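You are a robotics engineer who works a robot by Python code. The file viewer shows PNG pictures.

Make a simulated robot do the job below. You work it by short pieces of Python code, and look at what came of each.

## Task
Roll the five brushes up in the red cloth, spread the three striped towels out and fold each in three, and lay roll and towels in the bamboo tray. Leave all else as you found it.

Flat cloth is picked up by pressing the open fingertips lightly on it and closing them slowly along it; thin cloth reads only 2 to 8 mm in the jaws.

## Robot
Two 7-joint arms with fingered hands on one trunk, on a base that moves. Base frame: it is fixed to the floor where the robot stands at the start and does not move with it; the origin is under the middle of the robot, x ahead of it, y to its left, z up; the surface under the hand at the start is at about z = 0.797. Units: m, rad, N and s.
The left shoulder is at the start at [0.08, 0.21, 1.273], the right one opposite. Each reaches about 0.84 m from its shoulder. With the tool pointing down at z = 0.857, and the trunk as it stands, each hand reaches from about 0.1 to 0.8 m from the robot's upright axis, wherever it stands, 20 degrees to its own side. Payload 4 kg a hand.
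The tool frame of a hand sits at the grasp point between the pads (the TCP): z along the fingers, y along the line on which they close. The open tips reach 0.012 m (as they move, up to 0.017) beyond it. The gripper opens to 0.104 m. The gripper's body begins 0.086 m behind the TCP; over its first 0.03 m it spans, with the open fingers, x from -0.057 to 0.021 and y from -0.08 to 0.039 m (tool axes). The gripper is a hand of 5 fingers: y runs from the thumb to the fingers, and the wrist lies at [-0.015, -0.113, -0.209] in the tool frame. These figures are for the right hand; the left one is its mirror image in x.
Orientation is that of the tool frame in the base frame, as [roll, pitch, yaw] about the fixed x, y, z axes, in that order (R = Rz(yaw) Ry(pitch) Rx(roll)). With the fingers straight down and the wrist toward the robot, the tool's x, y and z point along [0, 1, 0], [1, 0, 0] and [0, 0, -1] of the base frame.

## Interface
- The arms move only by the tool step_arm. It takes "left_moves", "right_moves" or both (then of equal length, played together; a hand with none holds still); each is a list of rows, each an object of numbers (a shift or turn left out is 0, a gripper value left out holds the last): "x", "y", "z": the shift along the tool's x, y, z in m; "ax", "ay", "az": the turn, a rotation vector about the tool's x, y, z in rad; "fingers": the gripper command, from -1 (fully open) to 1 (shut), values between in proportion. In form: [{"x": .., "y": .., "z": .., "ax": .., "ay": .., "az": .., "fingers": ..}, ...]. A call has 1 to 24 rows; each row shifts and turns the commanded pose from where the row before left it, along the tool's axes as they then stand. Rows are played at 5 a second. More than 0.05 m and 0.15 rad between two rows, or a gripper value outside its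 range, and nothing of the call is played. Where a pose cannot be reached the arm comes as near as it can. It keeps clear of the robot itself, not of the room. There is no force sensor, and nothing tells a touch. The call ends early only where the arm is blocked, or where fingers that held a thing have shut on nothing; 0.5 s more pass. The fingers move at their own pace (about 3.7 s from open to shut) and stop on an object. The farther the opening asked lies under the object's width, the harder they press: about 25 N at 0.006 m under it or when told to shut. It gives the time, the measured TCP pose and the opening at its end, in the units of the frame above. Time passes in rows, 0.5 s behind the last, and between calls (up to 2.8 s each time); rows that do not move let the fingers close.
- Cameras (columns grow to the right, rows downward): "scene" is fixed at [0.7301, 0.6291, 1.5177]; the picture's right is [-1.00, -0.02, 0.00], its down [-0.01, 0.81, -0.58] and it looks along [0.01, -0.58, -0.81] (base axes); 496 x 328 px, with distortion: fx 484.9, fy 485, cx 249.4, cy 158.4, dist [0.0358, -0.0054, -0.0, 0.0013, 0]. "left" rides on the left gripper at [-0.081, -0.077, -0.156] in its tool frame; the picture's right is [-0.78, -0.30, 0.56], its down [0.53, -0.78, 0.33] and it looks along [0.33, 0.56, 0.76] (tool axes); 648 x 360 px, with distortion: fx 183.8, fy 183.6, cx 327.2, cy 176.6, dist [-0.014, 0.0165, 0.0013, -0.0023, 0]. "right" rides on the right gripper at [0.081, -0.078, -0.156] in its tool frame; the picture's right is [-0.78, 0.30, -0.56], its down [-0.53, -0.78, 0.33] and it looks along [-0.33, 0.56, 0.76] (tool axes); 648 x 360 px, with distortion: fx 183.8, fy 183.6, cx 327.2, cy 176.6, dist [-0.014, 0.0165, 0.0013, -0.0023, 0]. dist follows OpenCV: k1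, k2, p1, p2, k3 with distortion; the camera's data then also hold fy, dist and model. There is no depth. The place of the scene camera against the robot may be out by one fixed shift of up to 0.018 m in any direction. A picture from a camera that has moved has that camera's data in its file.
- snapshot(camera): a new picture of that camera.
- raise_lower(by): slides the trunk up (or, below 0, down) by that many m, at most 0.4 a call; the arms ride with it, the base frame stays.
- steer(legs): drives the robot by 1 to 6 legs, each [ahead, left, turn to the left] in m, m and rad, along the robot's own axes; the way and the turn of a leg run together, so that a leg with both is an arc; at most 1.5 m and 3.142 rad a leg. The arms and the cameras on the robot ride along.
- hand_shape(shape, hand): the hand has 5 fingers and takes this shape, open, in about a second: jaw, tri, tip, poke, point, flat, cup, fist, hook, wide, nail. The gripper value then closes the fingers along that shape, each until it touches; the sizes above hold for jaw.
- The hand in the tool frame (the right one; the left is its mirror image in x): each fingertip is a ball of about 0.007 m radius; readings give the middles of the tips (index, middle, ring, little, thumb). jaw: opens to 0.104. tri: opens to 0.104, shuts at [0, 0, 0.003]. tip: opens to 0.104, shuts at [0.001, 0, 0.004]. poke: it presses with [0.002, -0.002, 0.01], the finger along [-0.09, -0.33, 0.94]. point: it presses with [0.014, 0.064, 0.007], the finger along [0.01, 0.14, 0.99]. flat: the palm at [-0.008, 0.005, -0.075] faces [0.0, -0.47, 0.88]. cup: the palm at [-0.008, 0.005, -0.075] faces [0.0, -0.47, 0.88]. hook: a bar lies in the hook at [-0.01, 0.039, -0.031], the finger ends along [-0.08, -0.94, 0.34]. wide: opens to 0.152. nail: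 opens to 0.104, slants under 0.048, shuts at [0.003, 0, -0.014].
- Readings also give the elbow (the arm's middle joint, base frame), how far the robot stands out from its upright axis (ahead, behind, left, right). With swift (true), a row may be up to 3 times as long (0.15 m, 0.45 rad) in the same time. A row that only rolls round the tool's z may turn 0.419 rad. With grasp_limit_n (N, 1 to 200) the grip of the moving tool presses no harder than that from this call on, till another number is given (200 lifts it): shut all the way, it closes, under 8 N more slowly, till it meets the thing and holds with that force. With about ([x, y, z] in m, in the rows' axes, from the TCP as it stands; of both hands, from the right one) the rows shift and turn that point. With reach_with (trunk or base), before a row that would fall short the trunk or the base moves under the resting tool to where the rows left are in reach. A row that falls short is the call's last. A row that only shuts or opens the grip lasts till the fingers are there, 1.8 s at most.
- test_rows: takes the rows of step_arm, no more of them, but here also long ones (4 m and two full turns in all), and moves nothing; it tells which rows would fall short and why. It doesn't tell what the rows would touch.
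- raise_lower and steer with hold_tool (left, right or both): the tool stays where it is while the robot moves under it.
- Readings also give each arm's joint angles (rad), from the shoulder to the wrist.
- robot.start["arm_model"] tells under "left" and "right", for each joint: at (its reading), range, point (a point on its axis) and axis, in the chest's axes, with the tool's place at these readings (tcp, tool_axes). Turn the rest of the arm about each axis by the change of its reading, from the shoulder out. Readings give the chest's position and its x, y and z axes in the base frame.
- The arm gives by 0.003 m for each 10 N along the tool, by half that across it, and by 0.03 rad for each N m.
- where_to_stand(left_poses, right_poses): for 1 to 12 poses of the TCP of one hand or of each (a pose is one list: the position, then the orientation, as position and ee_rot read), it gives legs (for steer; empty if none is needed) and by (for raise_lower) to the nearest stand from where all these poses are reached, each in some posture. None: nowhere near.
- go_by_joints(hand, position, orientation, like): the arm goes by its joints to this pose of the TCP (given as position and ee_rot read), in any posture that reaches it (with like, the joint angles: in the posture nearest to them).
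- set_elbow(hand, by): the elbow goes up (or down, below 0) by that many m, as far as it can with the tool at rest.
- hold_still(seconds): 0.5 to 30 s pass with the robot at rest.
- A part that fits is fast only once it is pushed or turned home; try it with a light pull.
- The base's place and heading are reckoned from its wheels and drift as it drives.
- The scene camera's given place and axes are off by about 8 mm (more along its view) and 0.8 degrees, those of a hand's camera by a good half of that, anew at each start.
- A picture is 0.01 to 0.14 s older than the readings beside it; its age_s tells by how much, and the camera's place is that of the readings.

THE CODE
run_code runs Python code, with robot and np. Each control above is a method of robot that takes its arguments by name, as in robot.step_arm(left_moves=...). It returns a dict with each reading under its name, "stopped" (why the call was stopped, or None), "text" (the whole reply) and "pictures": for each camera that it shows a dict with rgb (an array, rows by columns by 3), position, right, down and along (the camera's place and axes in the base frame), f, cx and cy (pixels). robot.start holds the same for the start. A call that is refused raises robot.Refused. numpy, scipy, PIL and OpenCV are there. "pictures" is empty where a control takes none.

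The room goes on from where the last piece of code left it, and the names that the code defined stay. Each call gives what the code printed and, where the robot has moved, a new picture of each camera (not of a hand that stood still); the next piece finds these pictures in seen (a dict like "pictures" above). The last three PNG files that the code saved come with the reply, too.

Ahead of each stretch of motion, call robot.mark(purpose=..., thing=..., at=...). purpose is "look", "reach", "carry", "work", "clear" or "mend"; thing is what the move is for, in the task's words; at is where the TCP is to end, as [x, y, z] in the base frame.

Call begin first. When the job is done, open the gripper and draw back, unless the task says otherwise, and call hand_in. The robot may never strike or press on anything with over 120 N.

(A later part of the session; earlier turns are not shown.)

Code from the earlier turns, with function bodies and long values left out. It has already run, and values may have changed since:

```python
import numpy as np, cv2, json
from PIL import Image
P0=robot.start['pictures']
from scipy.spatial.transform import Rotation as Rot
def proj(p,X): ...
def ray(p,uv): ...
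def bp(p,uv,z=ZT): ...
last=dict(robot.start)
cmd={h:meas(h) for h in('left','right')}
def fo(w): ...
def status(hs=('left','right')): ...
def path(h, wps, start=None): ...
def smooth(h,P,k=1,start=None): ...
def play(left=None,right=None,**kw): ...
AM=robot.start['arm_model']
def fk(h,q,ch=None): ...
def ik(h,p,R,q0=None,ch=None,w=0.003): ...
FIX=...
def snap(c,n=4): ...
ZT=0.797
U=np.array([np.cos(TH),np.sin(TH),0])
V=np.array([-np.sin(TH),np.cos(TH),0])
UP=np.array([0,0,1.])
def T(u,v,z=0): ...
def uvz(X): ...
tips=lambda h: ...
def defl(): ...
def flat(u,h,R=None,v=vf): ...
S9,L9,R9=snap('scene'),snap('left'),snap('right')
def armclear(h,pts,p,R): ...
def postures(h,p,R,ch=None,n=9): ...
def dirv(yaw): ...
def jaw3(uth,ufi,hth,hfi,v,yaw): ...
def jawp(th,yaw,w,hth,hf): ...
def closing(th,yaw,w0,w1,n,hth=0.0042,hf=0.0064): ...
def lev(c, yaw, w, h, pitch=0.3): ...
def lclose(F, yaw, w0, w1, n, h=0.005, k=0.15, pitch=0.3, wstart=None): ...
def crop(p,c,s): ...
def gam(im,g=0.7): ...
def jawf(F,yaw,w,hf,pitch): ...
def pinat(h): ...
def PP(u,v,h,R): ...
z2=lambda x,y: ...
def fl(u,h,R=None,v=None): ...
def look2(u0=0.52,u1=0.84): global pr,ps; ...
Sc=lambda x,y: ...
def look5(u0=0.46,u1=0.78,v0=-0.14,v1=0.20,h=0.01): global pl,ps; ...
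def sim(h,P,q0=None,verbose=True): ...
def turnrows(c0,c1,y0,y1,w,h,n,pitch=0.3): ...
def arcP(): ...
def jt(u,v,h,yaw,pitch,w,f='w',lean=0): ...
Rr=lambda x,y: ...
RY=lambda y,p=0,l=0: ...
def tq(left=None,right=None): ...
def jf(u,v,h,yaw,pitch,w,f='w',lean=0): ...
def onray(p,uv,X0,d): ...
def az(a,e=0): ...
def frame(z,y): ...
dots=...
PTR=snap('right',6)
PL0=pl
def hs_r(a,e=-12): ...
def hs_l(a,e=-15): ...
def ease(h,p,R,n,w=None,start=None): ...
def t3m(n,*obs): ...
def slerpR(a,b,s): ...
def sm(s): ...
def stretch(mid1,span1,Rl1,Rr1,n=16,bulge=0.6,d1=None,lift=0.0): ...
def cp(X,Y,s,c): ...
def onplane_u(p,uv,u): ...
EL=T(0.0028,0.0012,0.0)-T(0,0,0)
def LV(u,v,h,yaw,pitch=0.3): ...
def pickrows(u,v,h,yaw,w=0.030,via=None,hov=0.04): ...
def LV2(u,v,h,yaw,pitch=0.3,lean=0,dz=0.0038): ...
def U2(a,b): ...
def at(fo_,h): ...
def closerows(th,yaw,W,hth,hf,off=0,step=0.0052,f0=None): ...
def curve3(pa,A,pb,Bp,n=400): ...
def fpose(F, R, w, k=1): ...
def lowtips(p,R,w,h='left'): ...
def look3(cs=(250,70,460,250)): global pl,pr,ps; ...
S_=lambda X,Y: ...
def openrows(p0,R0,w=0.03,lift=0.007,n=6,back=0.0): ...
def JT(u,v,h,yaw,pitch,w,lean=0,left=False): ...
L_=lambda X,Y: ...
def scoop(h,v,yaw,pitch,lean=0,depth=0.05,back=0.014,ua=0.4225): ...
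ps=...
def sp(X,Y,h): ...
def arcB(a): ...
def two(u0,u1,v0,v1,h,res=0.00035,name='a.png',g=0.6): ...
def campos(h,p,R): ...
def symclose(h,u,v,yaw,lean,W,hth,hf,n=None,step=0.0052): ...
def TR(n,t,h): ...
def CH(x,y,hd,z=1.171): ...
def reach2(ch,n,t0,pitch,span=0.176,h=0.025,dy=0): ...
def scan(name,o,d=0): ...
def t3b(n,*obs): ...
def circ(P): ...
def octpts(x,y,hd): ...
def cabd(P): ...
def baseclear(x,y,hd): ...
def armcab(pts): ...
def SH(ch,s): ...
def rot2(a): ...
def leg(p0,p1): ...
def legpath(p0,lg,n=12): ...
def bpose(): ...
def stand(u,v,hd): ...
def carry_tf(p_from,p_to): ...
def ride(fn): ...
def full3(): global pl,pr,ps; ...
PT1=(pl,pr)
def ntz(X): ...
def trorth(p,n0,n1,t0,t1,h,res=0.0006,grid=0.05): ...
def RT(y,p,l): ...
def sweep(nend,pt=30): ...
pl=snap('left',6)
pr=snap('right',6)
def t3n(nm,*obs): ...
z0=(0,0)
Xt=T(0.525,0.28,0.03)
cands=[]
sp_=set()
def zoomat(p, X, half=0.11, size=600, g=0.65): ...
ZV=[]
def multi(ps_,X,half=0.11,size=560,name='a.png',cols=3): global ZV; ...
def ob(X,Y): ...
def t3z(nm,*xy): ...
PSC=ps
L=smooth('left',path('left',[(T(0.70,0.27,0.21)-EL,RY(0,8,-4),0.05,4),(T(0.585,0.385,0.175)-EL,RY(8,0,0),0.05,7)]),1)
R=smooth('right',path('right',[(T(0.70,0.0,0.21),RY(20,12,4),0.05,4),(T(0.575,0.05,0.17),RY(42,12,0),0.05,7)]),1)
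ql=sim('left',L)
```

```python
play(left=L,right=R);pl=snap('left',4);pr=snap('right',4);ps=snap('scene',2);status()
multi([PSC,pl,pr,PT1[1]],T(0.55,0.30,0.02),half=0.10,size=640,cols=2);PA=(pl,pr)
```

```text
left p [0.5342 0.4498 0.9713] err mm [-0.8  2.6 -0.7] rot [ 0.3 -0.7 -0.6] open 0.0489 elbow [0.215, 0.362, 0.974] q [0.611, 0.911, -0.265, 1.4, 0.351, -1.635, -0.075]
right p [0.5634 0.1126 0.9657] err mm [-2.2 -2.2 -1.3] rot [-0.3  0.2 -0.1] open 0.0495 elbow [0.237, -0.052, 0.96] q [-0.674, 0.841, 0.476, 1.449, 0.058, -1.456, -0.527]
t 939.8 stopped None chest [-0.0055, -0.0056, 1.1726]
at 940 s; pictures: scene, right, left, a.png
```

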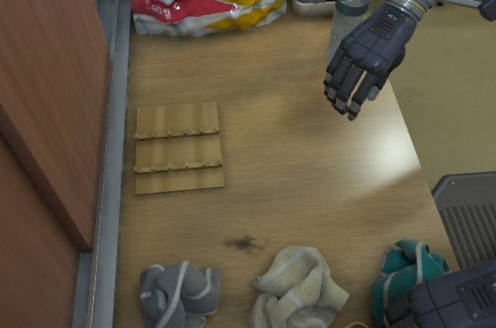

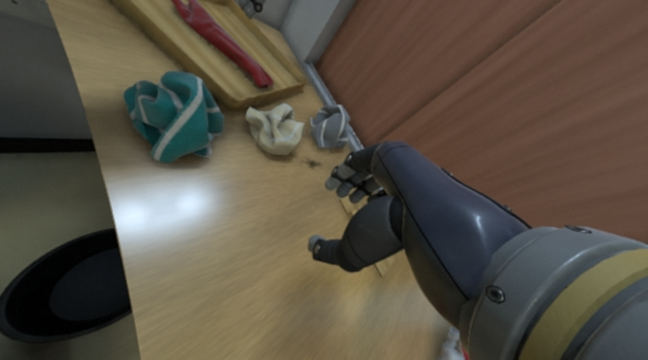

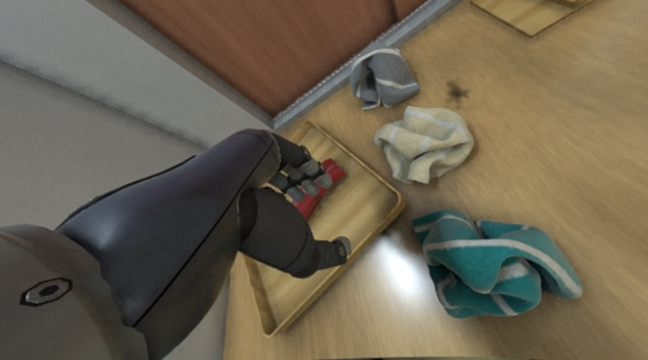

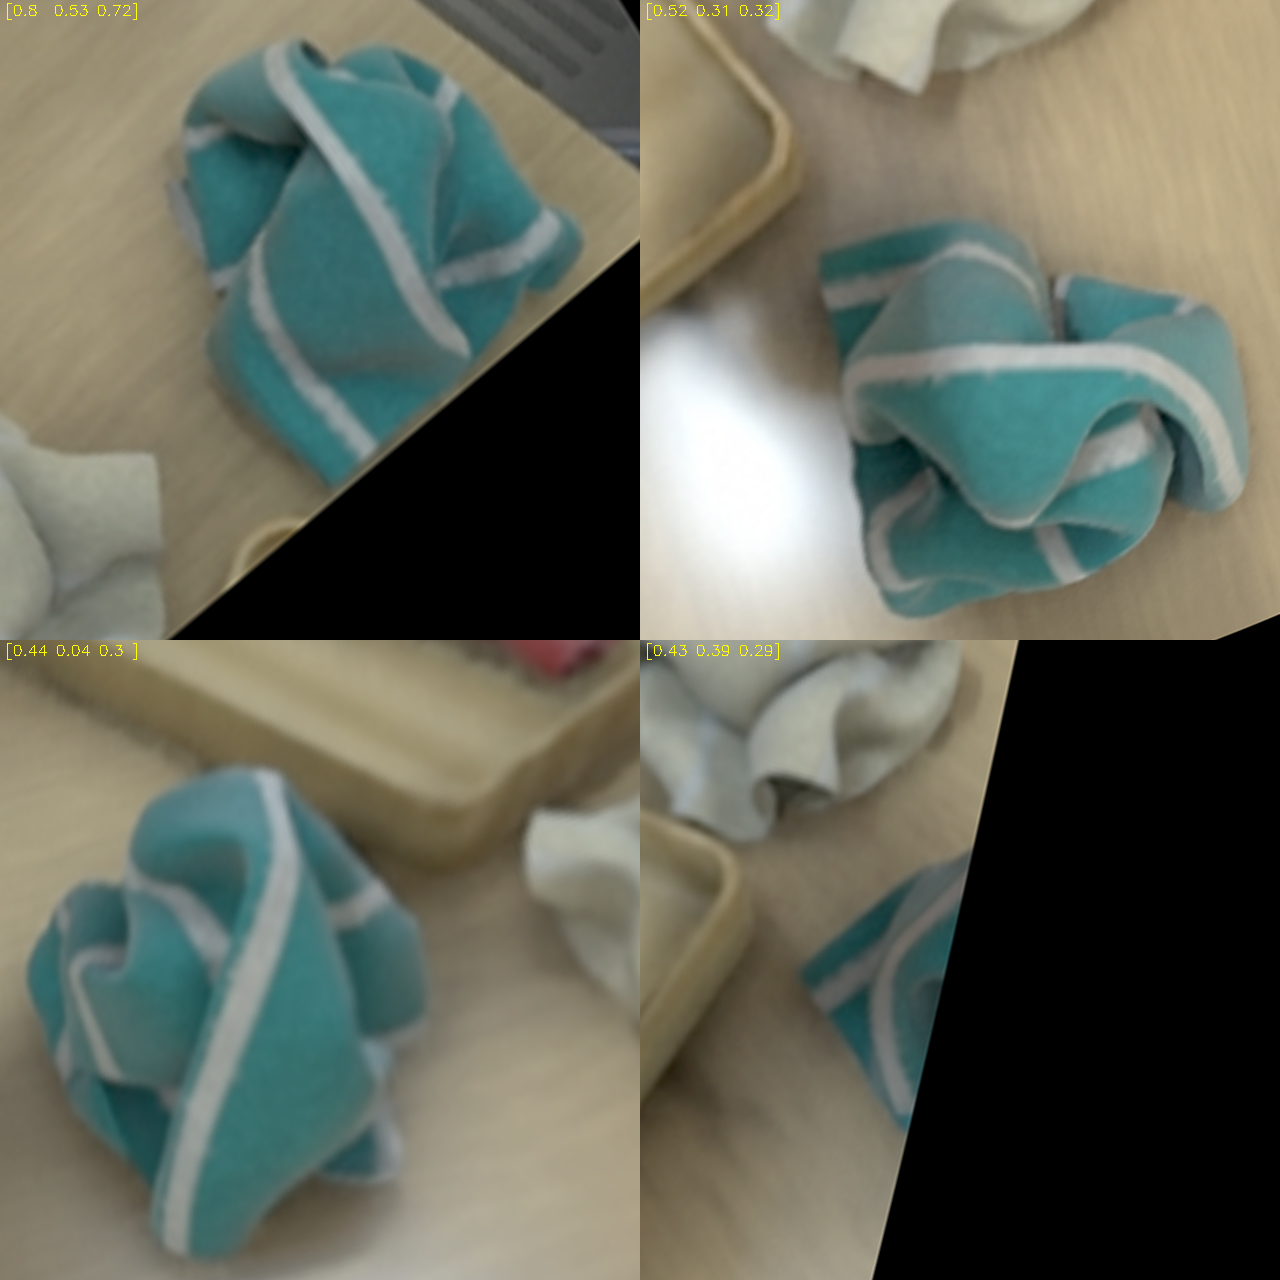

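```python
t3z('corner',(820,251),(800,971),(332,488));t3z('corner2',(820,251),(800,971))
t3z('stripe at edge',(825,298),(824,1003))
t3z('stripe arch',(965,248),(262,250));t3z('stripe arch b',(965,248),(385,893))
t3z('top stripe left',(850,385),(462,352),(270,772))
t3z('top near tip',(1015,520),(133,870))
t3z('edge arch',(960,220),(208,345))
t3z('edge arch2',(960,220),(420,930))
t3z('other corner',(170,182),(397,1178))
print(curve3(pl,[ob(x,y)[1] for x,y in [(860,241),(900,230),(940,221)]],PSC,[ob(x,y)[1] for x,y in [(332,488),(290,450),(250,412),(215,370),(208,340)]]))
print(curve3(pl,[ob(x,y)[1] for x,y in [(860,290),(900,280),(930,262)]],PSC,[ob(x,y)[1] for x,y in [(372,445),(330,405),(290,365),(262,315),(258,270)]]))
```

```text
corner [0.584 0.339 0.005] [0.5 1.  1.5]
corner2 [0.584 0.34  0.004] [0.2 0.2]
stripe at edge [0.568 0.341 0.009] [0.2 0.2]
stripe arch [0.564 0.293 0.077] [2.7 2.7]
stripe arch b [0.568 0.294 0.046] [0.7 0.7]
top stripe left [0.543 0.342 0.06 ] [11.1  8.7  8.4]
top near tip [0.494 0.299 0.076] [1. 1.]
edge arch [0.581 0.289 0.031] [4.9 4.9]
edge arch2 [0.58  0.293 0.028] [0.8 0.8]
other corner [0.542 0.225 0.005] [0.4 0.4]
[[0.584 0.326 0.005 0.   ]
 [0.584 0.312 0.007 0.   ]
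 [0.584 0.299 0.01  0.   ]]
[[0.567 0.329 0.012 0.   ]
 [0.567 0.315 0.015 0.   ]
 [0.569 0.305 0.025 0.   ]]
at 940 s; pictures: none, as the robot has not moved
```

```python
def simL(P,q0=None):
    q=np.array(q0 if q0 is not None else last['left_joint angles'],float);lo,hi=np.array(AM['left']['range']).T;cc=9;marg=9;w=0
    for p,R_,_ in P:
        q,e,er,pts=ik('left',p,R_,q);cc=min(cc,armcab(pts));marg=min(marg,(q-lo).min(),(hi-q).min());w=max(w,e)
    print('L err %.4f cab %.3f margin %.2f elbow'%(w,cc,marg),uvz(pts[3]).round(2),q.round(2));return q
EL=np.array([0.001,0.002,0.0])
for yw in (-80,-92):
    p1,R1=JT(0.565,0.354,0.06,yw,20,0.032,0,True);p2,R2=JT(0.565,0.354,0.008,yw,24,0.032,0,True)
    L=ease('left',p1,R1,16,0.032);L+=ease('left',p2,R2,4,start=(p1,R1))
    print(tq(left=L));simL(L)
```

```text
(False, 'left hand would fall short: row 19, 20 (row 19: joint 4 at its end (1 is at the shoulder); short by 0.007 m and 0.017 rad; the last pose is in reach with the trunk moved by -0.05 m; with reach_with the robot looks for a ')
L err 0.0069 cab 0.152 margin 0.03 elbow [0.3  0.36 0.25] [ 0.6   1.19 -0.2   0.06  1.15 -1.73 -2.06]
(False, 'left hand would fall short: row 16, 17, 18, 19, 20 (row 16: joint 4 at its end (1 is at the shoulder); short by 0.003 m and 0.052 rad; no clear posture reaches the last pose from here; it does with the base 0.071 m ahead')
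L err 0.0243 cab 0.152 margin 0.03 elbow [0.3  0.35 0.25] [ 0.57  1.21 -0.24  0.06  1.11 -1.83 -2.16]
at 940 s; pictures: scene
```

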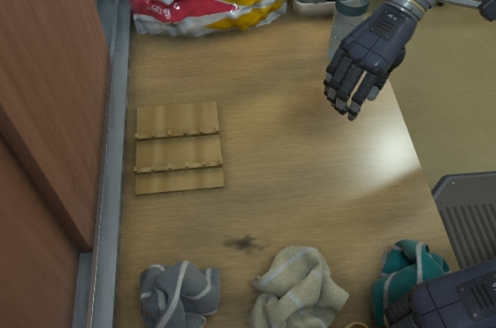

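```python
yw=-66;ln=3
d=np.array([np.cos(np.radians(yw)),np.sin(np.radians(yw))]);e0=np.array([0.562,0.341])
th0=e0-d*0.013
p1,R1=JT(*(th0-d*0.008),0.055,yw,20,0.032,ln,True);p2,R2=JT(*th0,0.008,yw,24,0.032,ln,True)
L=ease('left',p1,R1,13,0.032);L2=ease('left',p2,R2,4,start=(p1,R1))
print(tq(left=L+L2));simL(L+L2)
robot.mark(purpose='reach',thing='teal striped towel, free corner',at=list(p2))
play(left=L);pl=snap('left',4);pr=snap('right',3);ps=snap('scene',2);status(['left'])
multi([pl,pr],T(0.565,0.33,0.02),half=0.08,size=760,cols=2)
```

```text
(True, 'every row is in reach')
L err 0.0000 cab 0.146 margin 0.30 elbow [0.24 0.34 0.17] [ 0.69  0.87 -0.16  0.64  1.18 -1.64 -1.74]
left p [0.5189 0.4002 0.8632] err mm [0.1 0.1 0.2] rot [-0.6 -0.2 -0.6] open 0.0309 elbow [0.195, 0.374, 0.967] q [0.717, 0.883, -0.206, 0.815, 1.175, -1.705, -1.571]
t 942.9 stopped None chest [-0.0055, -0.0055, 1.1726]
at 943 s; pictures: scene, left, a.png
```

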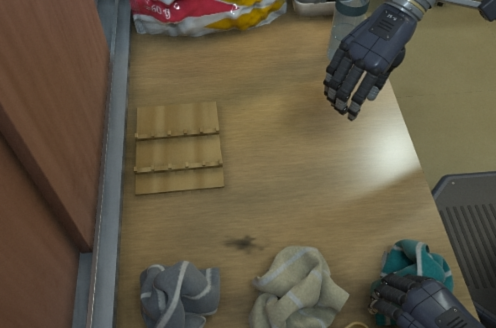

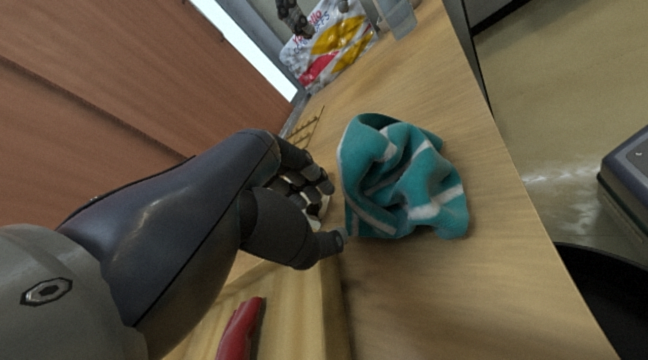

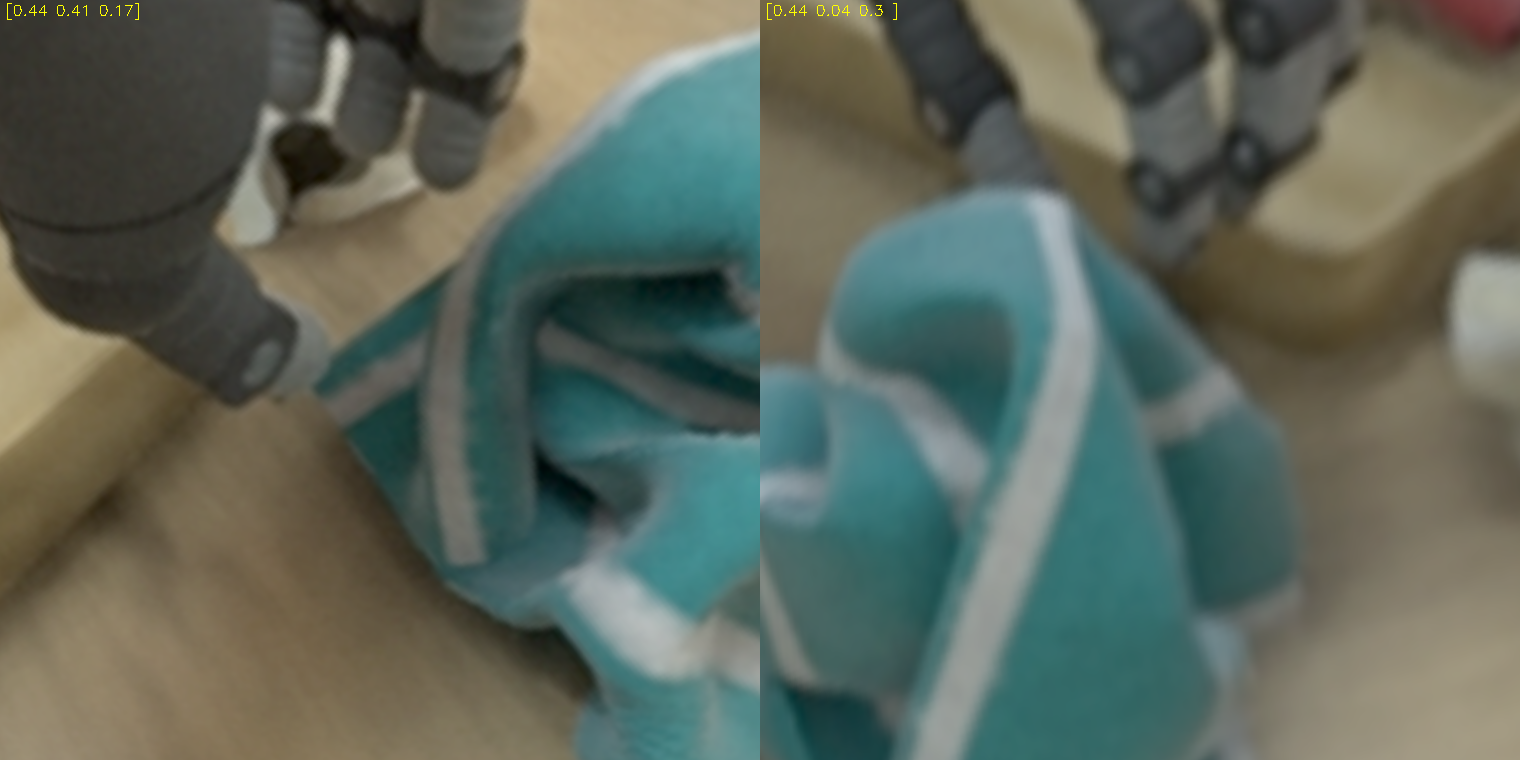

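```python
def onv(o,v):
    c,d=ray(*o);d=d[0];t=(v-c@V)/(d@V);return uvz(c+d*t).round(4)
for xy in [(315,385),(343,428),(370,468),(400,518),(440,575),(490,612),(530,628)]:
    print(xy,onv(ob(*xy),0.340),onv(ob(*xy),0.335))
print(curve3(pl,[ob(*xy)[1] for xy in [(343,428),(370,468),(400,518),(440,575)]],PA[0],[(413,219),(415,226),(419,238),(423,250),(428,263),(434,280)]))
print([uvz(t).round(3) for t in tips('left')])
```

```text
(315, 385) [0.5753 0.34   0.0151] [0.5848 0.335  0.004 ]
(343, 428) [0.5638 0.34   0.0119] [0.5725 0.335  0.0006]
(370, 468) [0.5532 0.34   0.0094] [ 0.5612  0.335  -0.002 ]
(400, 518) [0.5418 0.34   0.005 ] [ 0.549   0.335  -0.0068]
(440, 575) [0.5276 0.34   0.0025] [ 0.5337  0.335  -0.0095]
(490, 612) [0.5123 0.34   0.0098] [ 0.5174  0.335  -0.0016]
(530, 628) [0.5022 0.34   0.0186] [0.5066 0.335  0.0078]
[[0.567 0.338 0.008 0.   ]
 [0.554 0.339 0.008 0.   ]
 [0.541 0.341 0.006 0.   ]
 [0.526 0.341 0.006 0.   ]]
[array([0.566, 0.316, 0.07 ]), array([0.58 , 0.323, 0.071]), array([0.595, 0.331, 0.075]), array([0.607, 0.34 , 0.089]), array([0.552, 0.359, 0.055])]
at 943 s; pictures: none, as the robot has not moved
```

```python
EL=np.array([0.0003,0.0005,0.0])
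e0=np.array([0.562,0.339]);th0=e0-d*0.013
p2,R2=JT(*th0,0.0068,yw,24,0.032,ln,True);L=ease('left',p2,R2,4,0.032)
for i in range(1,8):
    w=0.032*(1-i/7);L.append((*JT(*(th0+d*0.030*i/7),0.0068,yw,24,w,ln,True),fo(w) if w>0.0125 else 1.0))
pe,Re=L[-1][:2];L+=[(pe,Re,1.0),(pe+UP*0.002,Re,1.0),(pe+UP*0.008,Re,1.0),(pe+UP*0.02,Re,1.0),(pe+UP*0.035,Re,1.0)]
print(tq(left=L))
play(left=L,grasp_limit_n=18);pl=snap('left',3);pr=snap('right',3);ps=snap('scene',2);status(['left'])
multi([pl,pr],T(0.565,0.32,0.04),half=0.08,size=760,cols=2)
```

```text
(True, 'every row is in reach')
STOPPED stopped in row 14 (left hand): the held thing left the tool; the commanded pose is now the measured one
left p [0.5326 0.3811 0.8211] err mm [0. 0. 0.] rot [0. 0. 0.] open 0.0024 elbow [0.195, 0.36, 0.957] q [0.674, 0.838, -0.171, 0.7, 1.208, -1.614, -1.716]
t 946.4 stopped stopped in row 14 (left hand): the held thing left the tool; the commanded pose is now the measured one chest [-0.0057, -0.0058, 1.1725]
at 947 s; pictures: scene, left, a.png
```

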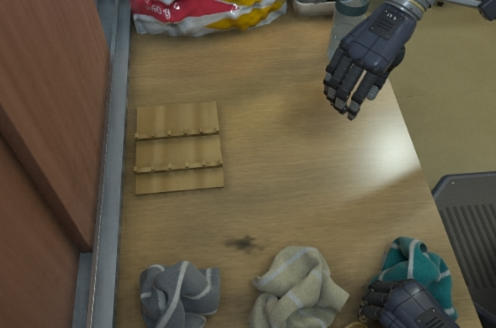

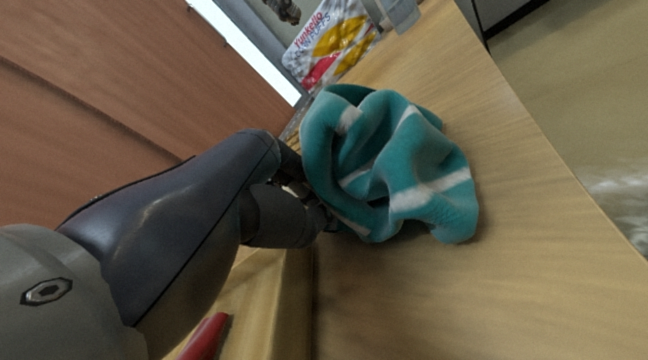

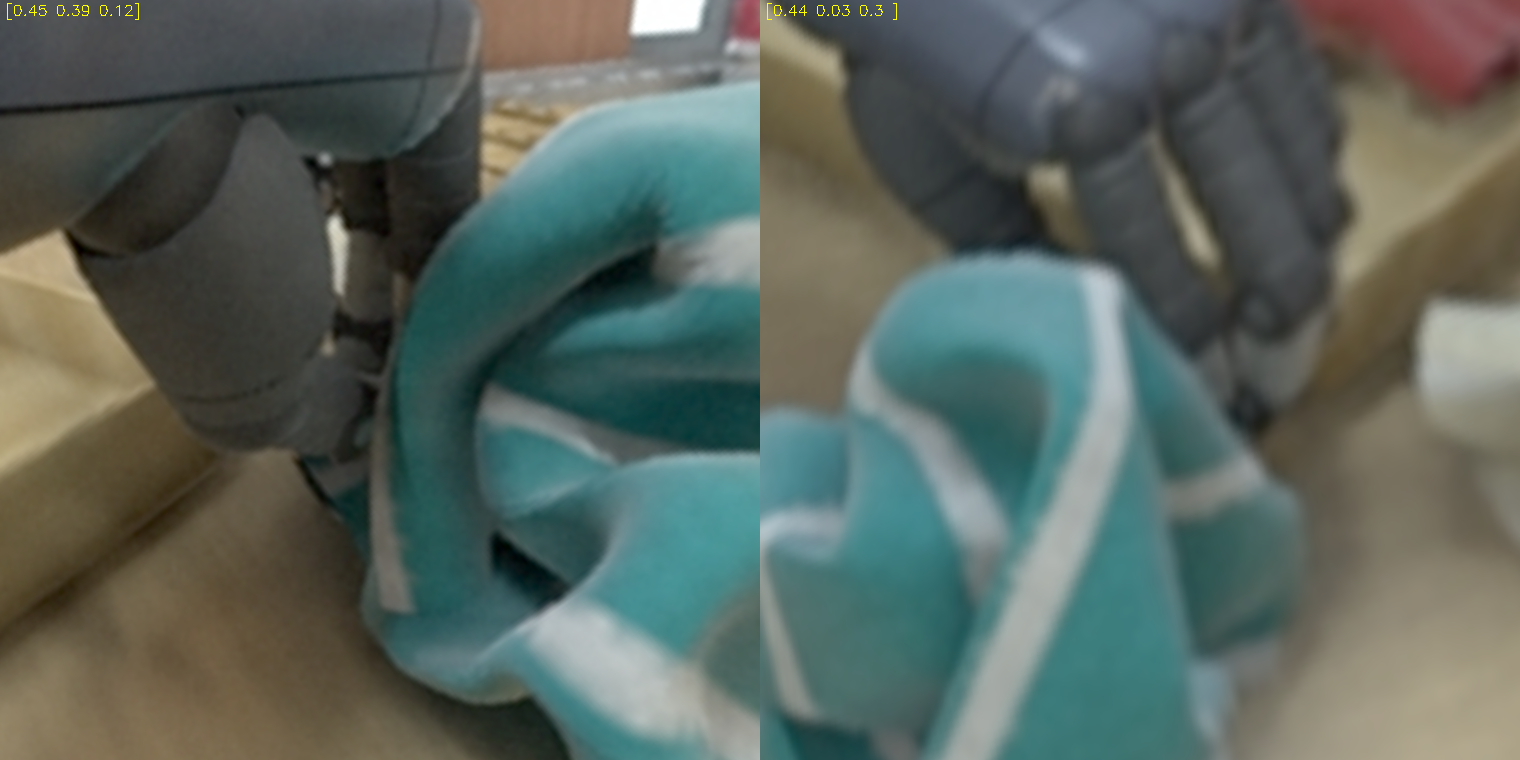

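```python
robot.mark(purpose='mend',thing='teal striped towel, free corner',at=list(cmd['left'][0]+UP*0.04))
L=ease('left',cmd['left'][0]+UP*0.04-np.array([*(U*d[0]+V*d[1])])*0.015,cmd['left'][1],3,0)
play(left=L);pl=snap('left',3);pr=snap('right',3);ps=snap('scene',2);status(['left'])
multi([pl,pr],T(0.565,0.32,0.03),half=0.08,size=760,cols=2)
```

```text
left p [0.5255 0.3939 0.8606] err mm [ 0.5 -0.1 -0.5] rot [ 0.1 -0.3 -0.2] open 0.0012 elbow [0.196, 0.368, 0.964] q [0.7, 0.869, -0.159, 0.782, 1.208, -1.689, -1.623]
t 948.1 stopped None chest [-0.0056, -0.0054, 1.1726]
at 948 s; pictures: scene, left, a.png
```

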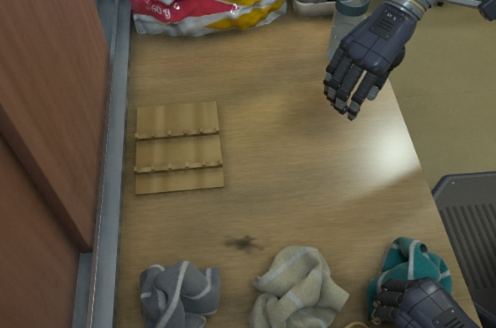

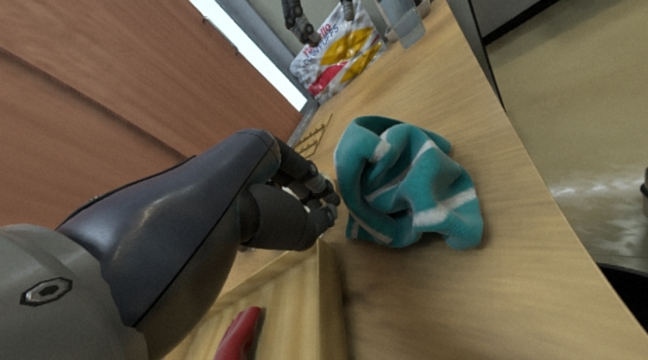

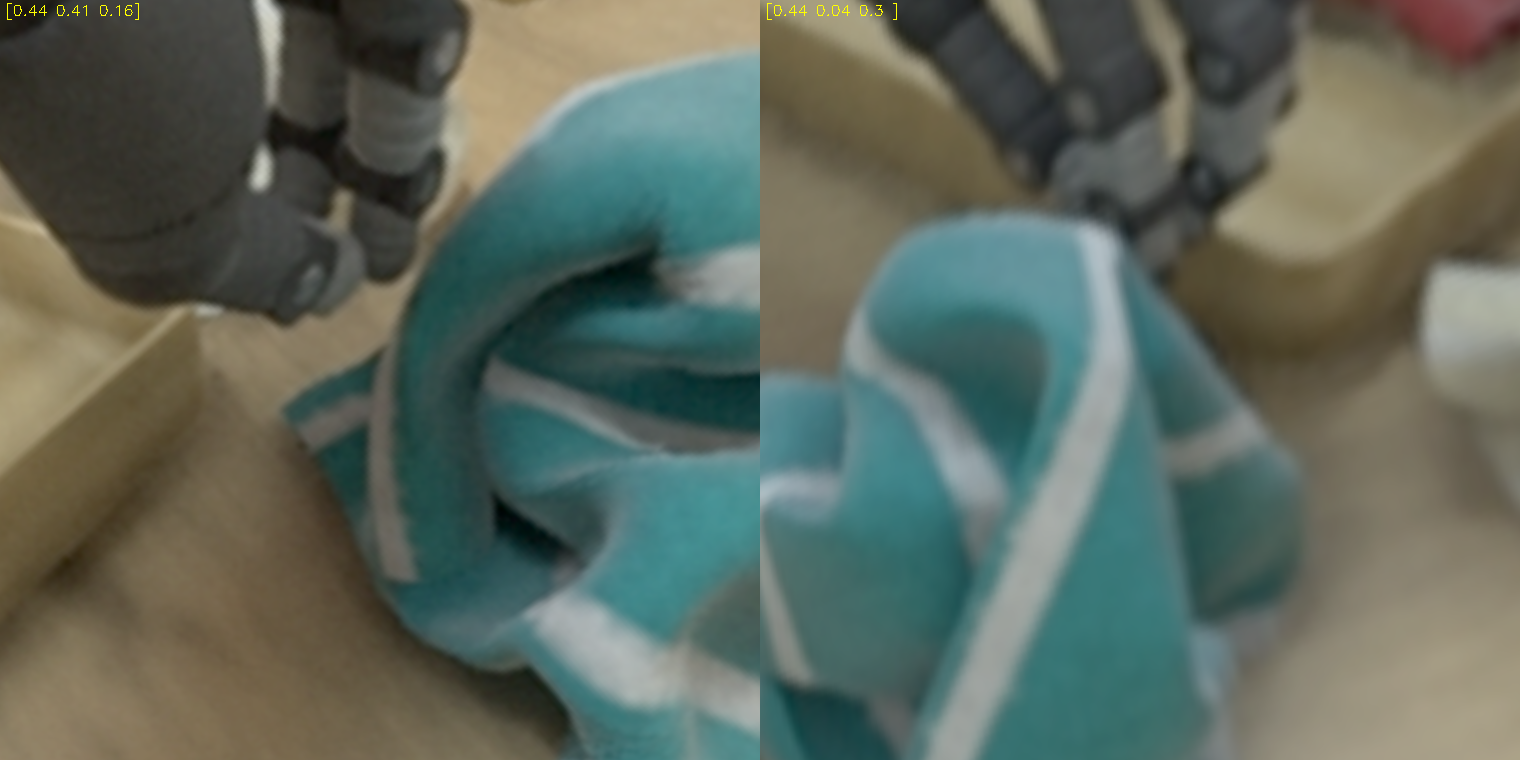

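```python
t3z('stripe top',(575,105),(1095,235));t3z('inner stripe start',(665,265),(858,345))
robot.mark(purpose='reach',thing='teal striped towel',at=list(T(0.528,0.315,0.052)))
Rg=RY(-15,8,0)
L=smooth('left',path('left',[(T(0.555,0.335,0.10),RY(-50,18,2),0.06,3),(T(0.532,0.32,0.112),RY(-22,10,0),0.06,5),(T(0.528,0.315,0.085),Rg,0.06,3),(T(0.528,0.315,0.052),Rg,0.06,3)]),1)
print(tq(left=L));simL(L)
play(left=L);pl=snap('left',2);pr=snap('right',2);status(['left'])
multi([pl,pr],T(0.53,0.315,0.05),half=0.08,size=700,cols=2)
```

```text
stripe top [0.545 0.294 0.092] [0.4 0.4]
inner stripe start [0.507 0.304 0.078] [6.4 6.4]
(True, 'every row is in reach')
L err 0.0000 cab 0.147 margin 0.34 elbow [0.15 0.27 0.09] [ 0.64  0.42 -0.22  1.62  0.55 -1.38 -0.59]
left p [0.489  0.3719 0.8481] err mm [ 0.1 -0.8 -0.9] rot [ 0.2 -0.   0. ] open 0.0594 elbow [0.12, 0.284, 0.89] q [0.648, 0.414, -0.229, 1.628, 0.55, -1.379, -0.583]
t 951.3 stopped None chest [-0.0059, -0.0059, 1.1726]
at 951 s; pictures: scene, left, a.png
```

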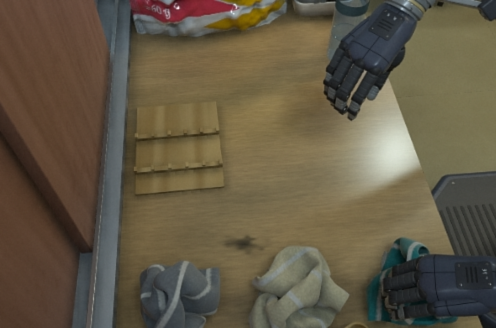

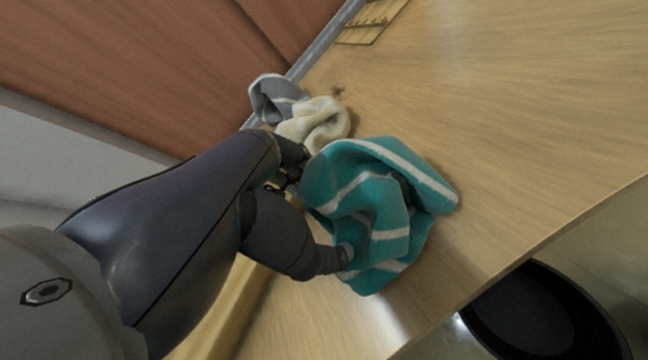

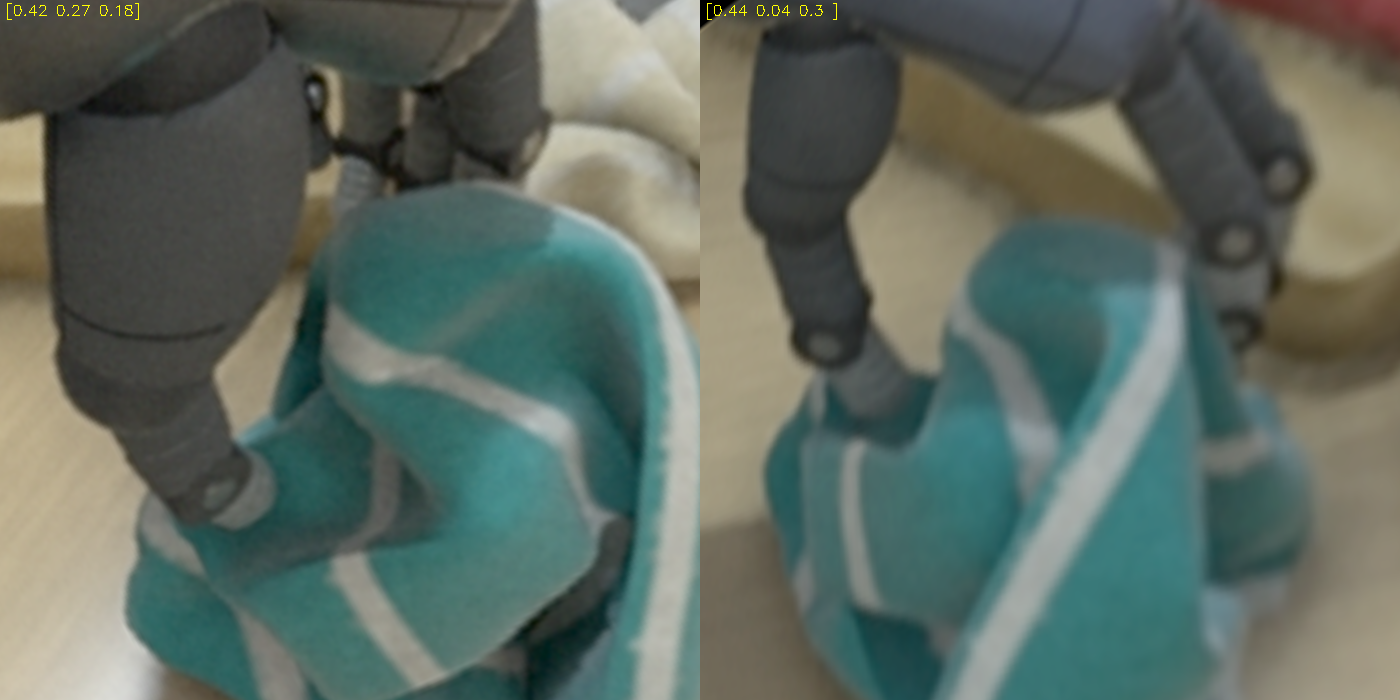

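```python
pg=cmd['left'][0]
L=[(pg,Rg,fo(w) if w>0.0125 else 1.0) for w in np.linspace(0.054,0,10)]+[(pg,Rg,1.0)]
print(tq(left=L));play(left=L,grasp_limit_n=18);print(last['left_opening'])
Rt=RY(-15,42,0)
L=smooth('left',path('left',[(T(0.53,0.31,0.14),RY(-15,14,0),None,3),(T(0.55,0.26,0.29),RY(-15,30,0),None,5),(T(0.60,0.125,0.37),Rt,None,7)]),2)
R=ease('right',T(0.50,-0.045,0.24),hs_r(38,-18),15,0.05)
print(tq(left=L,right=R));simL(L);sim('right',R)
```

```text
(True, 'every row is in reach')
0.0102
(True, 'every row is in reach')
L err 0.0000 cab 0.170 margin 0.48 elbow [0.29 0.26 0.17] [ 0.22  0.89 -0.28  1.87  0.34 -1.32  0.08]
err 0.0000 bottle 0.100 margin 0.19 elbow_h 0.09 q [-1.68  0.42  1.25  2.13 -0.68 -0.89  1.53]
at 955 s; pictures: scene, left
```

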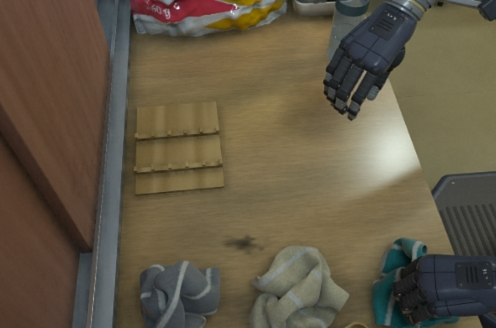

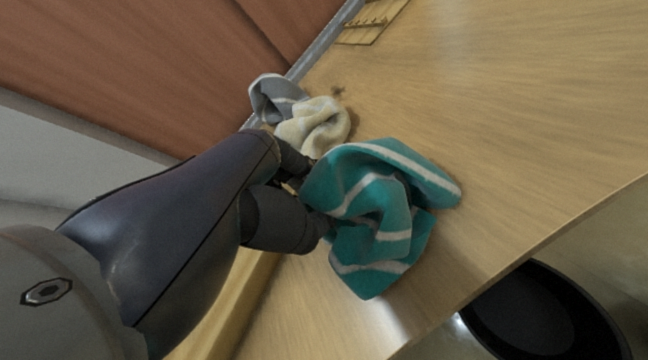

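```python
R=ease('right',T(0.51,-0.045,0.23),hs_r(30,-30),15,0.05)
print(tq(left=L,right=R));q=sim('right',R);print(uvz(fk('right',q)[2][3]))
robot.mark(purpose='work',thing='teal striped towel: lift and shake out',at=list(T(0.60,0.125,0.37)))
play(left=L,right=R);full3();status()
```

```text
(True, 'every row is in reach')
err 0.0000 bottle 0.112 margin 0.42 elbow_h 0.11 q [-1.44  0.56  0.93  2.01 -0.96 -1.17  1.54]
[ 0.0732 -0.0673  0.1148]
Traceback (most recent call last):
  File "code319", line 4, in <module>
    play(left=L,right=R);full3();status()
    ~~~~^^^^^^^^^^^^^^^^
  File "code4", line 65, in play
    r=upd(robot.step_arm(**args,**kw))
          ~~~~~~~~~~~~~~^^^^^^^^^^^^^
Refused: row 6 steps farther than a row can; nothing moved
at 955 s; pictures: scene
```

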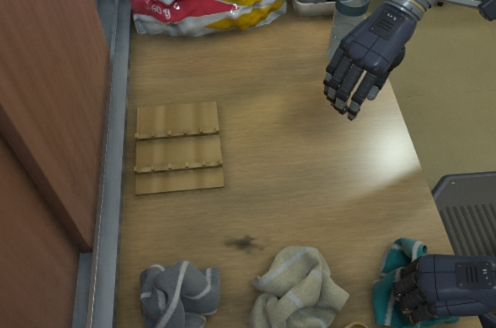

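```python
def steps(h,P):
    a=[cmd[h][:2]]+[x[:2] for x in P]
    return max(np.linalg.norm(q[0]-p[0]) for p,q in zip(a,a[1:])).round(3),max(Rot.from_matrix(p[1].T@q[1]).magnitude() for p,q in zip(a,a[1:])).round(3)
def resample(h,P,n):
    a=[(cmd[h][0],cmd[h][1],None)]+list(P);out=[]
    for s in np.linspace(0,len(P),n+1)[1:]:
        i=min(int(s),len(P)-1);f=s-i;out.append((a[i][0]*(1-f)+a[i+1][0]*f,slerpR(a[i][1],a[i+1][1],f),a[i+1][2]))
    return out
L=resample('left',L,17);R=ease('right',T(0.51,-0.045,0.23),hs_r(30,-30),17,0.05)
print(steps('left',L),steps('right',R))
play(left=L,right=R);full3();status()
```

```text
Traceback (most recent call last):
  File "code320", line 10, in <module>
    print(steps('left',L),steps('right',R))
          ~~~~~^^^^^^^^^^
  File "code320", line 3, in steps
    return max(np.linalg.norm(q[0]-p[0]) for p,q in zip(a,a[1:])).round(3),max(Rot.from_matrix(p[1].T@q[1]).magnitude() for p,q in zip(a,a[1:])).round(3)
                                                                           ^^^^^^^^^^^^^^^^^^^^^^^^^^^^^^^^^^^^^^^^^^^^^^^^^^^^^^^^^^^^^^^^^^^^^^^^^^^
AttributeError: 'float' object has no attribute 'round'
at 955 s; pictures: none, as the robot has not moved
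```

```python
def steps(h,P):
    a=[cmd[h][:2]]+[x[:2] for x in P]
    return round(float(max(np.linalg.norm(q[0]-p[0]) for p,q in zip(a,a[1:]))),3),round(float(max(Rot.from_matrix(p[1].T@q[1]).magnitude() for p,q in zip(a,a[1:]))),3)
print(steps('left',L),steps('right',R))
play(left=L,right=R);full3();status()
```

```text
(0.028, 0.049) (0.01, 0.139)
left p [0.5833 0.1927 1.1658] err mm [ 1.3  0.6 -1.2] rot [ 0.2  0.1 -0.2] open 0.0072 elbow [0.257, 0.288, 0.97] q [0.225, 0.895, -0.291, 1.874, 0.333, -1.325, 0.091]
right p [0.5111 0.0103 1.0255] err mm [-0.7 -2.7 -1.5] rot [ 0.3  0.5 -0. ] open 0.0495 elbow [0.077, -0.063, 0.909] q [-1.463, 0.539, 0.956, 2.033, -0.941, -1.157, 1.539]
t 959.8 stopped None chest [-0.0063, -0.0062, 1.1722]
at 961 s; pictures: scene, right, left, a.png, b.png, c.png
```

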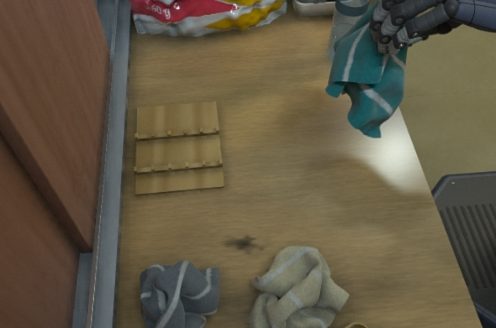

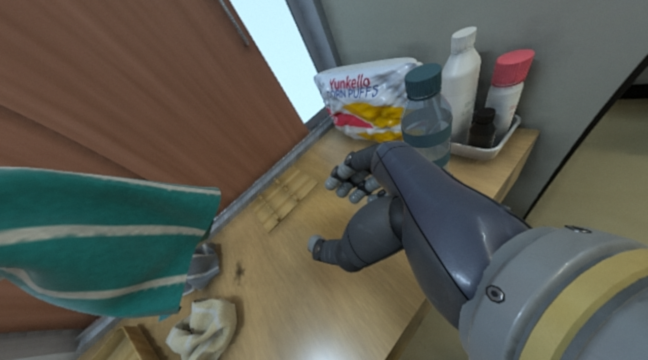

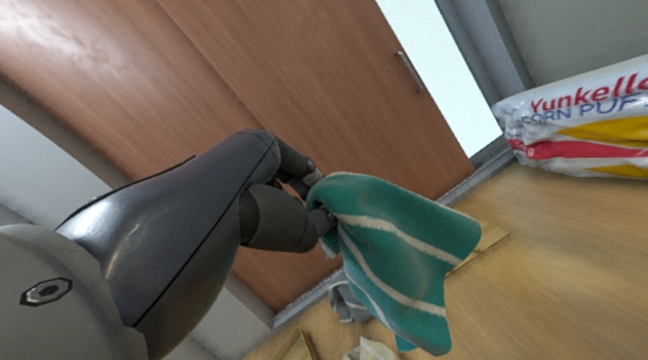

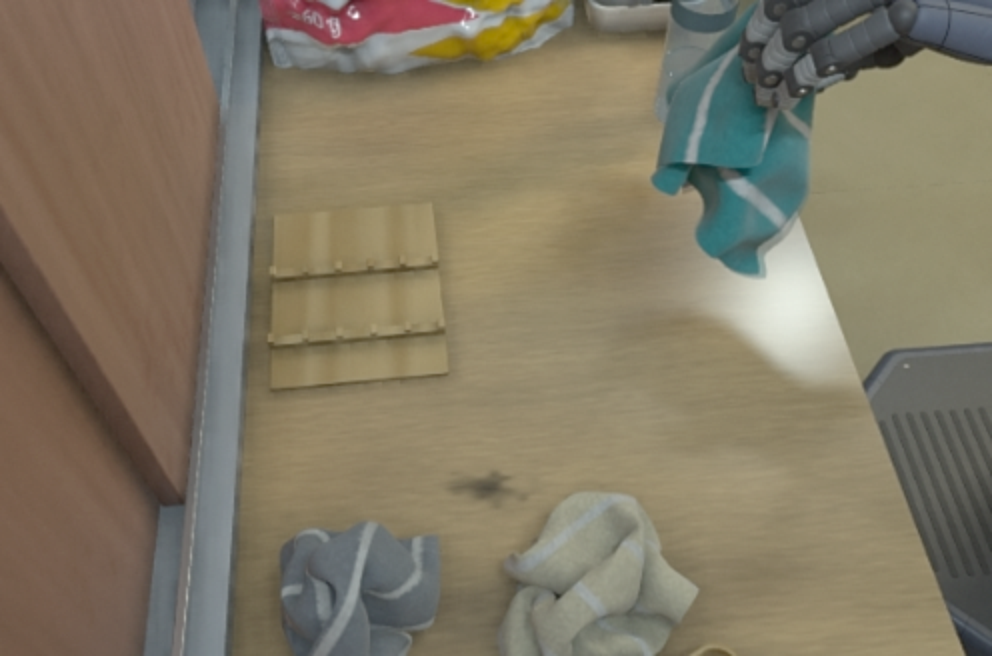

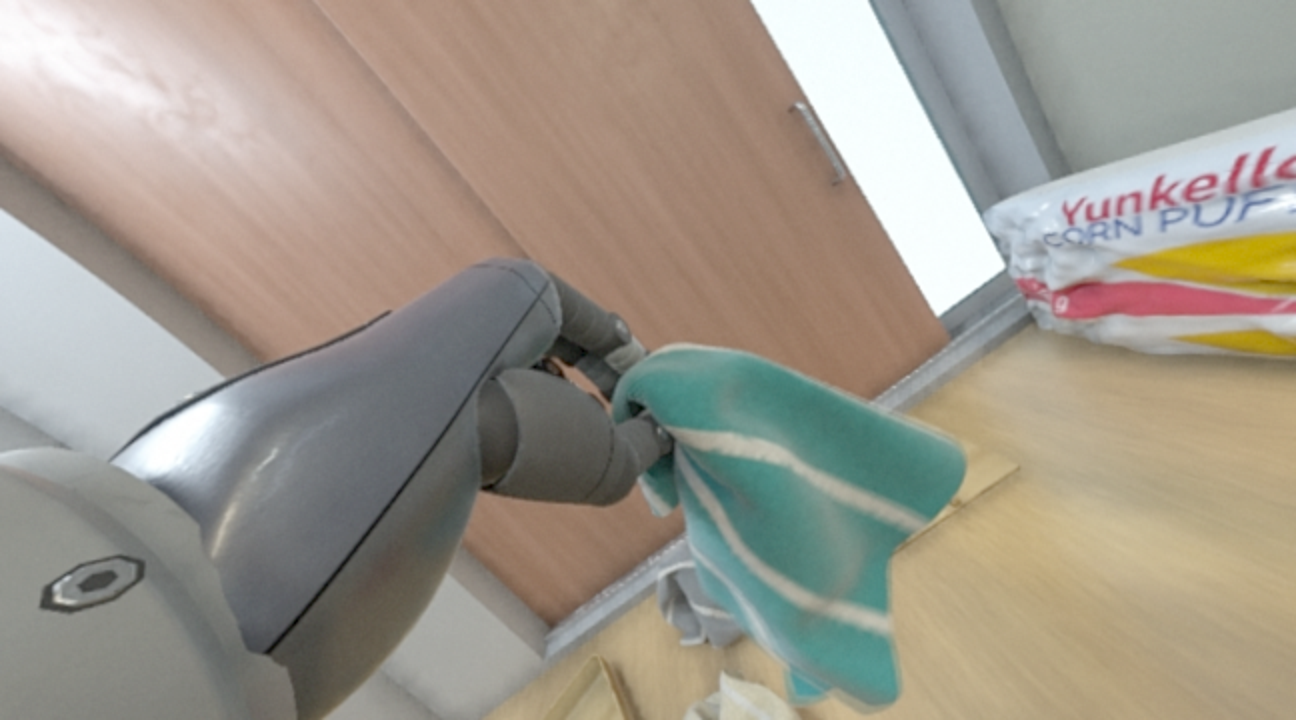

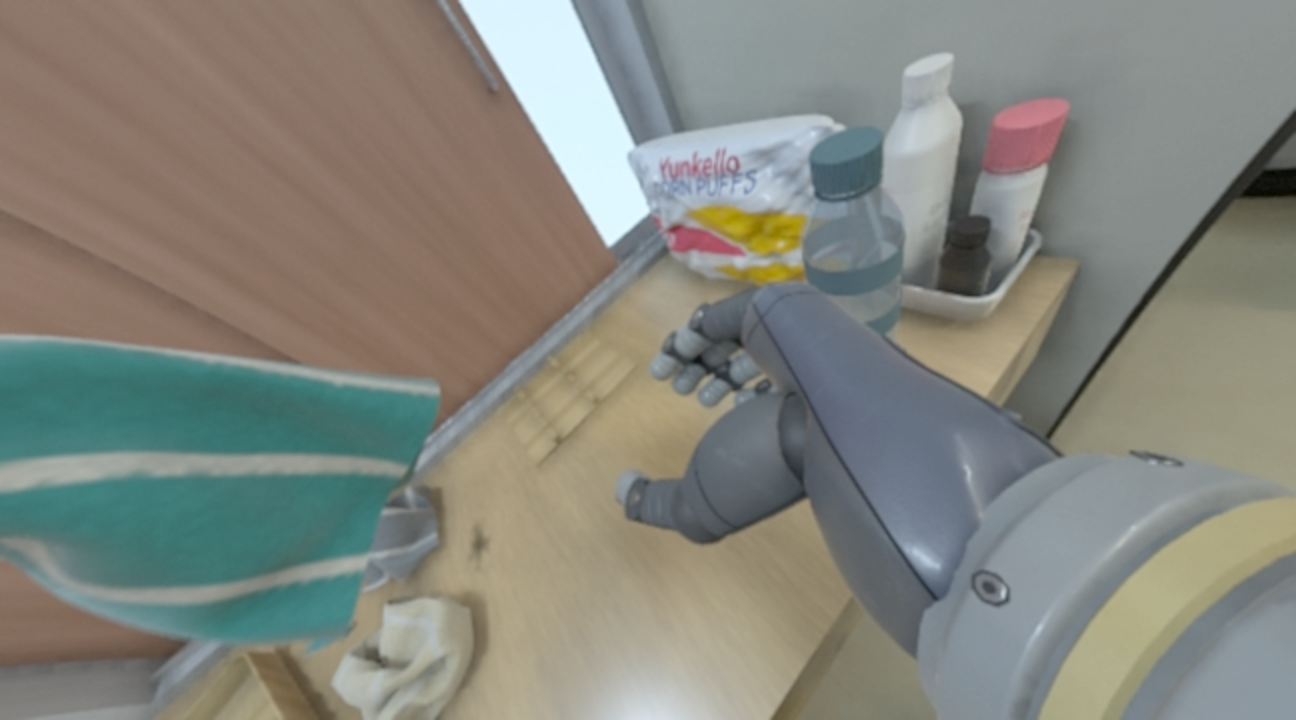

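```python
ps=snap('scene',4);pl=snap('left',4);pr=snap('right',4)
multi([ps,pl,pr],T(0.60,0.11,0.27),half=0.14,size=620,cols=3)
```

```text
at 962 s; pictures: a.png
```

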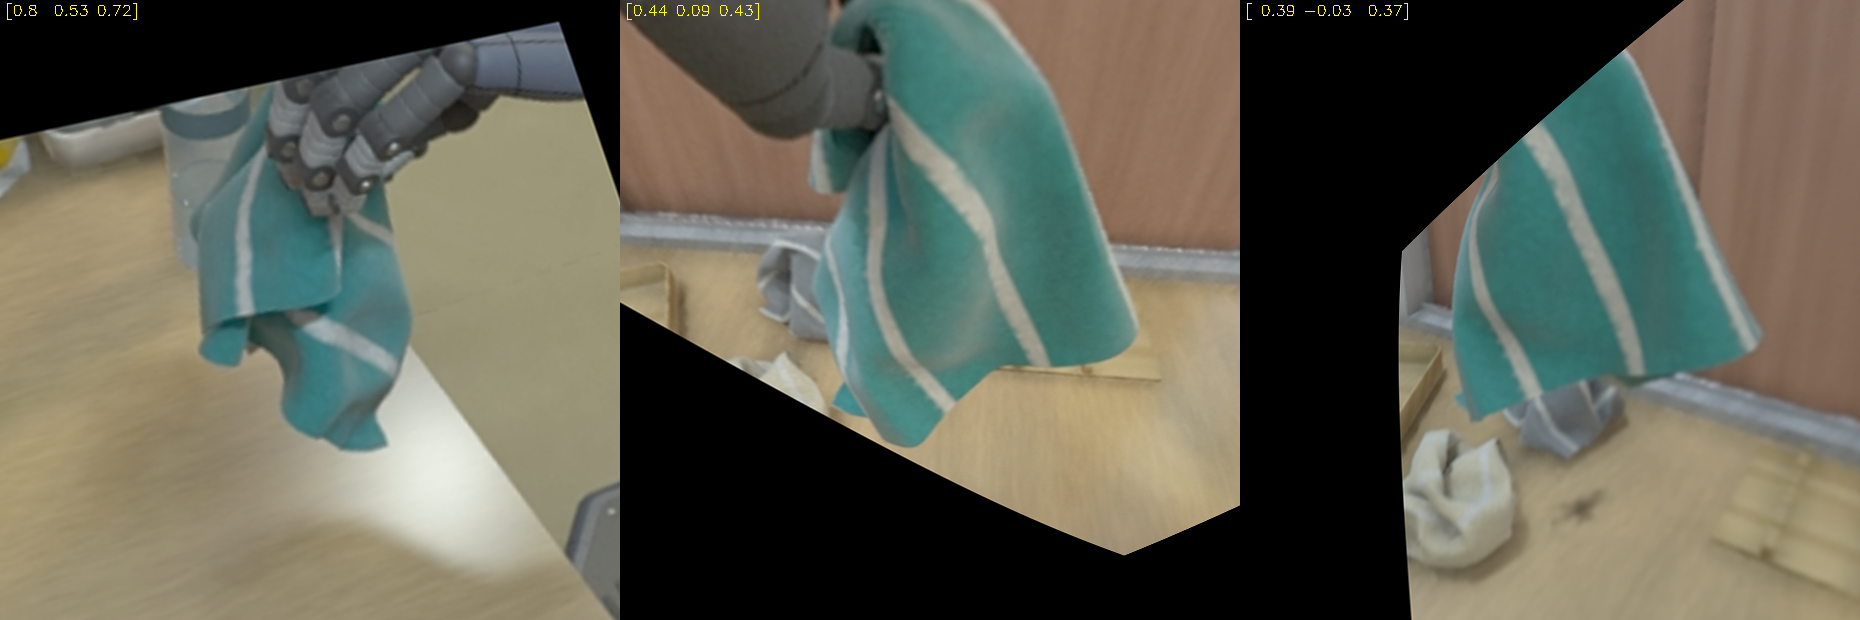

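```python
t3z('stripe3 end',(1040,365),(1635,372));t3z('stripe4 end',(948,410),(1533,398));t3z('rightmost',(1137,335),(1760,340))
t3z('low tip',(833,405),(1456,397));t3z('low tip s',(833,405),(300,428));t3z('low tip s2',(833,405),(387,447));t3z('low tip s3',(833,405),(335,445))
t3z('low loop',(912,446),(1475,420));t3z('low loop s',(912,446),(387,447))
t3z('C1',(812,187),(340,292));t3z('stripe1 end',(822,190),(243,316))
t3z('far corner',(1620,383),(240,365));t3z('far corner b',(1620,383),(200,350))
multi([ps,pl],T(0.60,0.11,0.25),half=0.10,size=900,cols=2,name='b.png')
```

```text
stripe3 end [0.583 0.059 0.26 ] [1.3 1.3]
stripe4 end [0.566 0.097 0.244] [1.4 1.4]
rightmost [0.592 0.019 0.278] [5.2 5.2]
low tip [0.582 0.156 0.217] [1.9 1.9]
low tip s [0.6   0.146 0.214] [21. 21.]
low tip s2 [0.582 0.157 0.215] [0.8 0.8]
low tip s3 [0.595 0.152 0.21 ] [12. 12.]
low loop [0.549 0.112 0.239] [0.3 0.3]
low loop s [0.573 0.124 0.183] [9.3 9.3]
C1 [0.608 0.157 0.325] [0.3 0.3]
stripe1 end [0.641 0.155 0.313] [11.7 11.7]
far corner [0.627 0.088 0.226] [1.3 1.3]
far corner b [0.637 0.083 0.228] [8.6 8.6]
at 962 s; pictures: b.png
```

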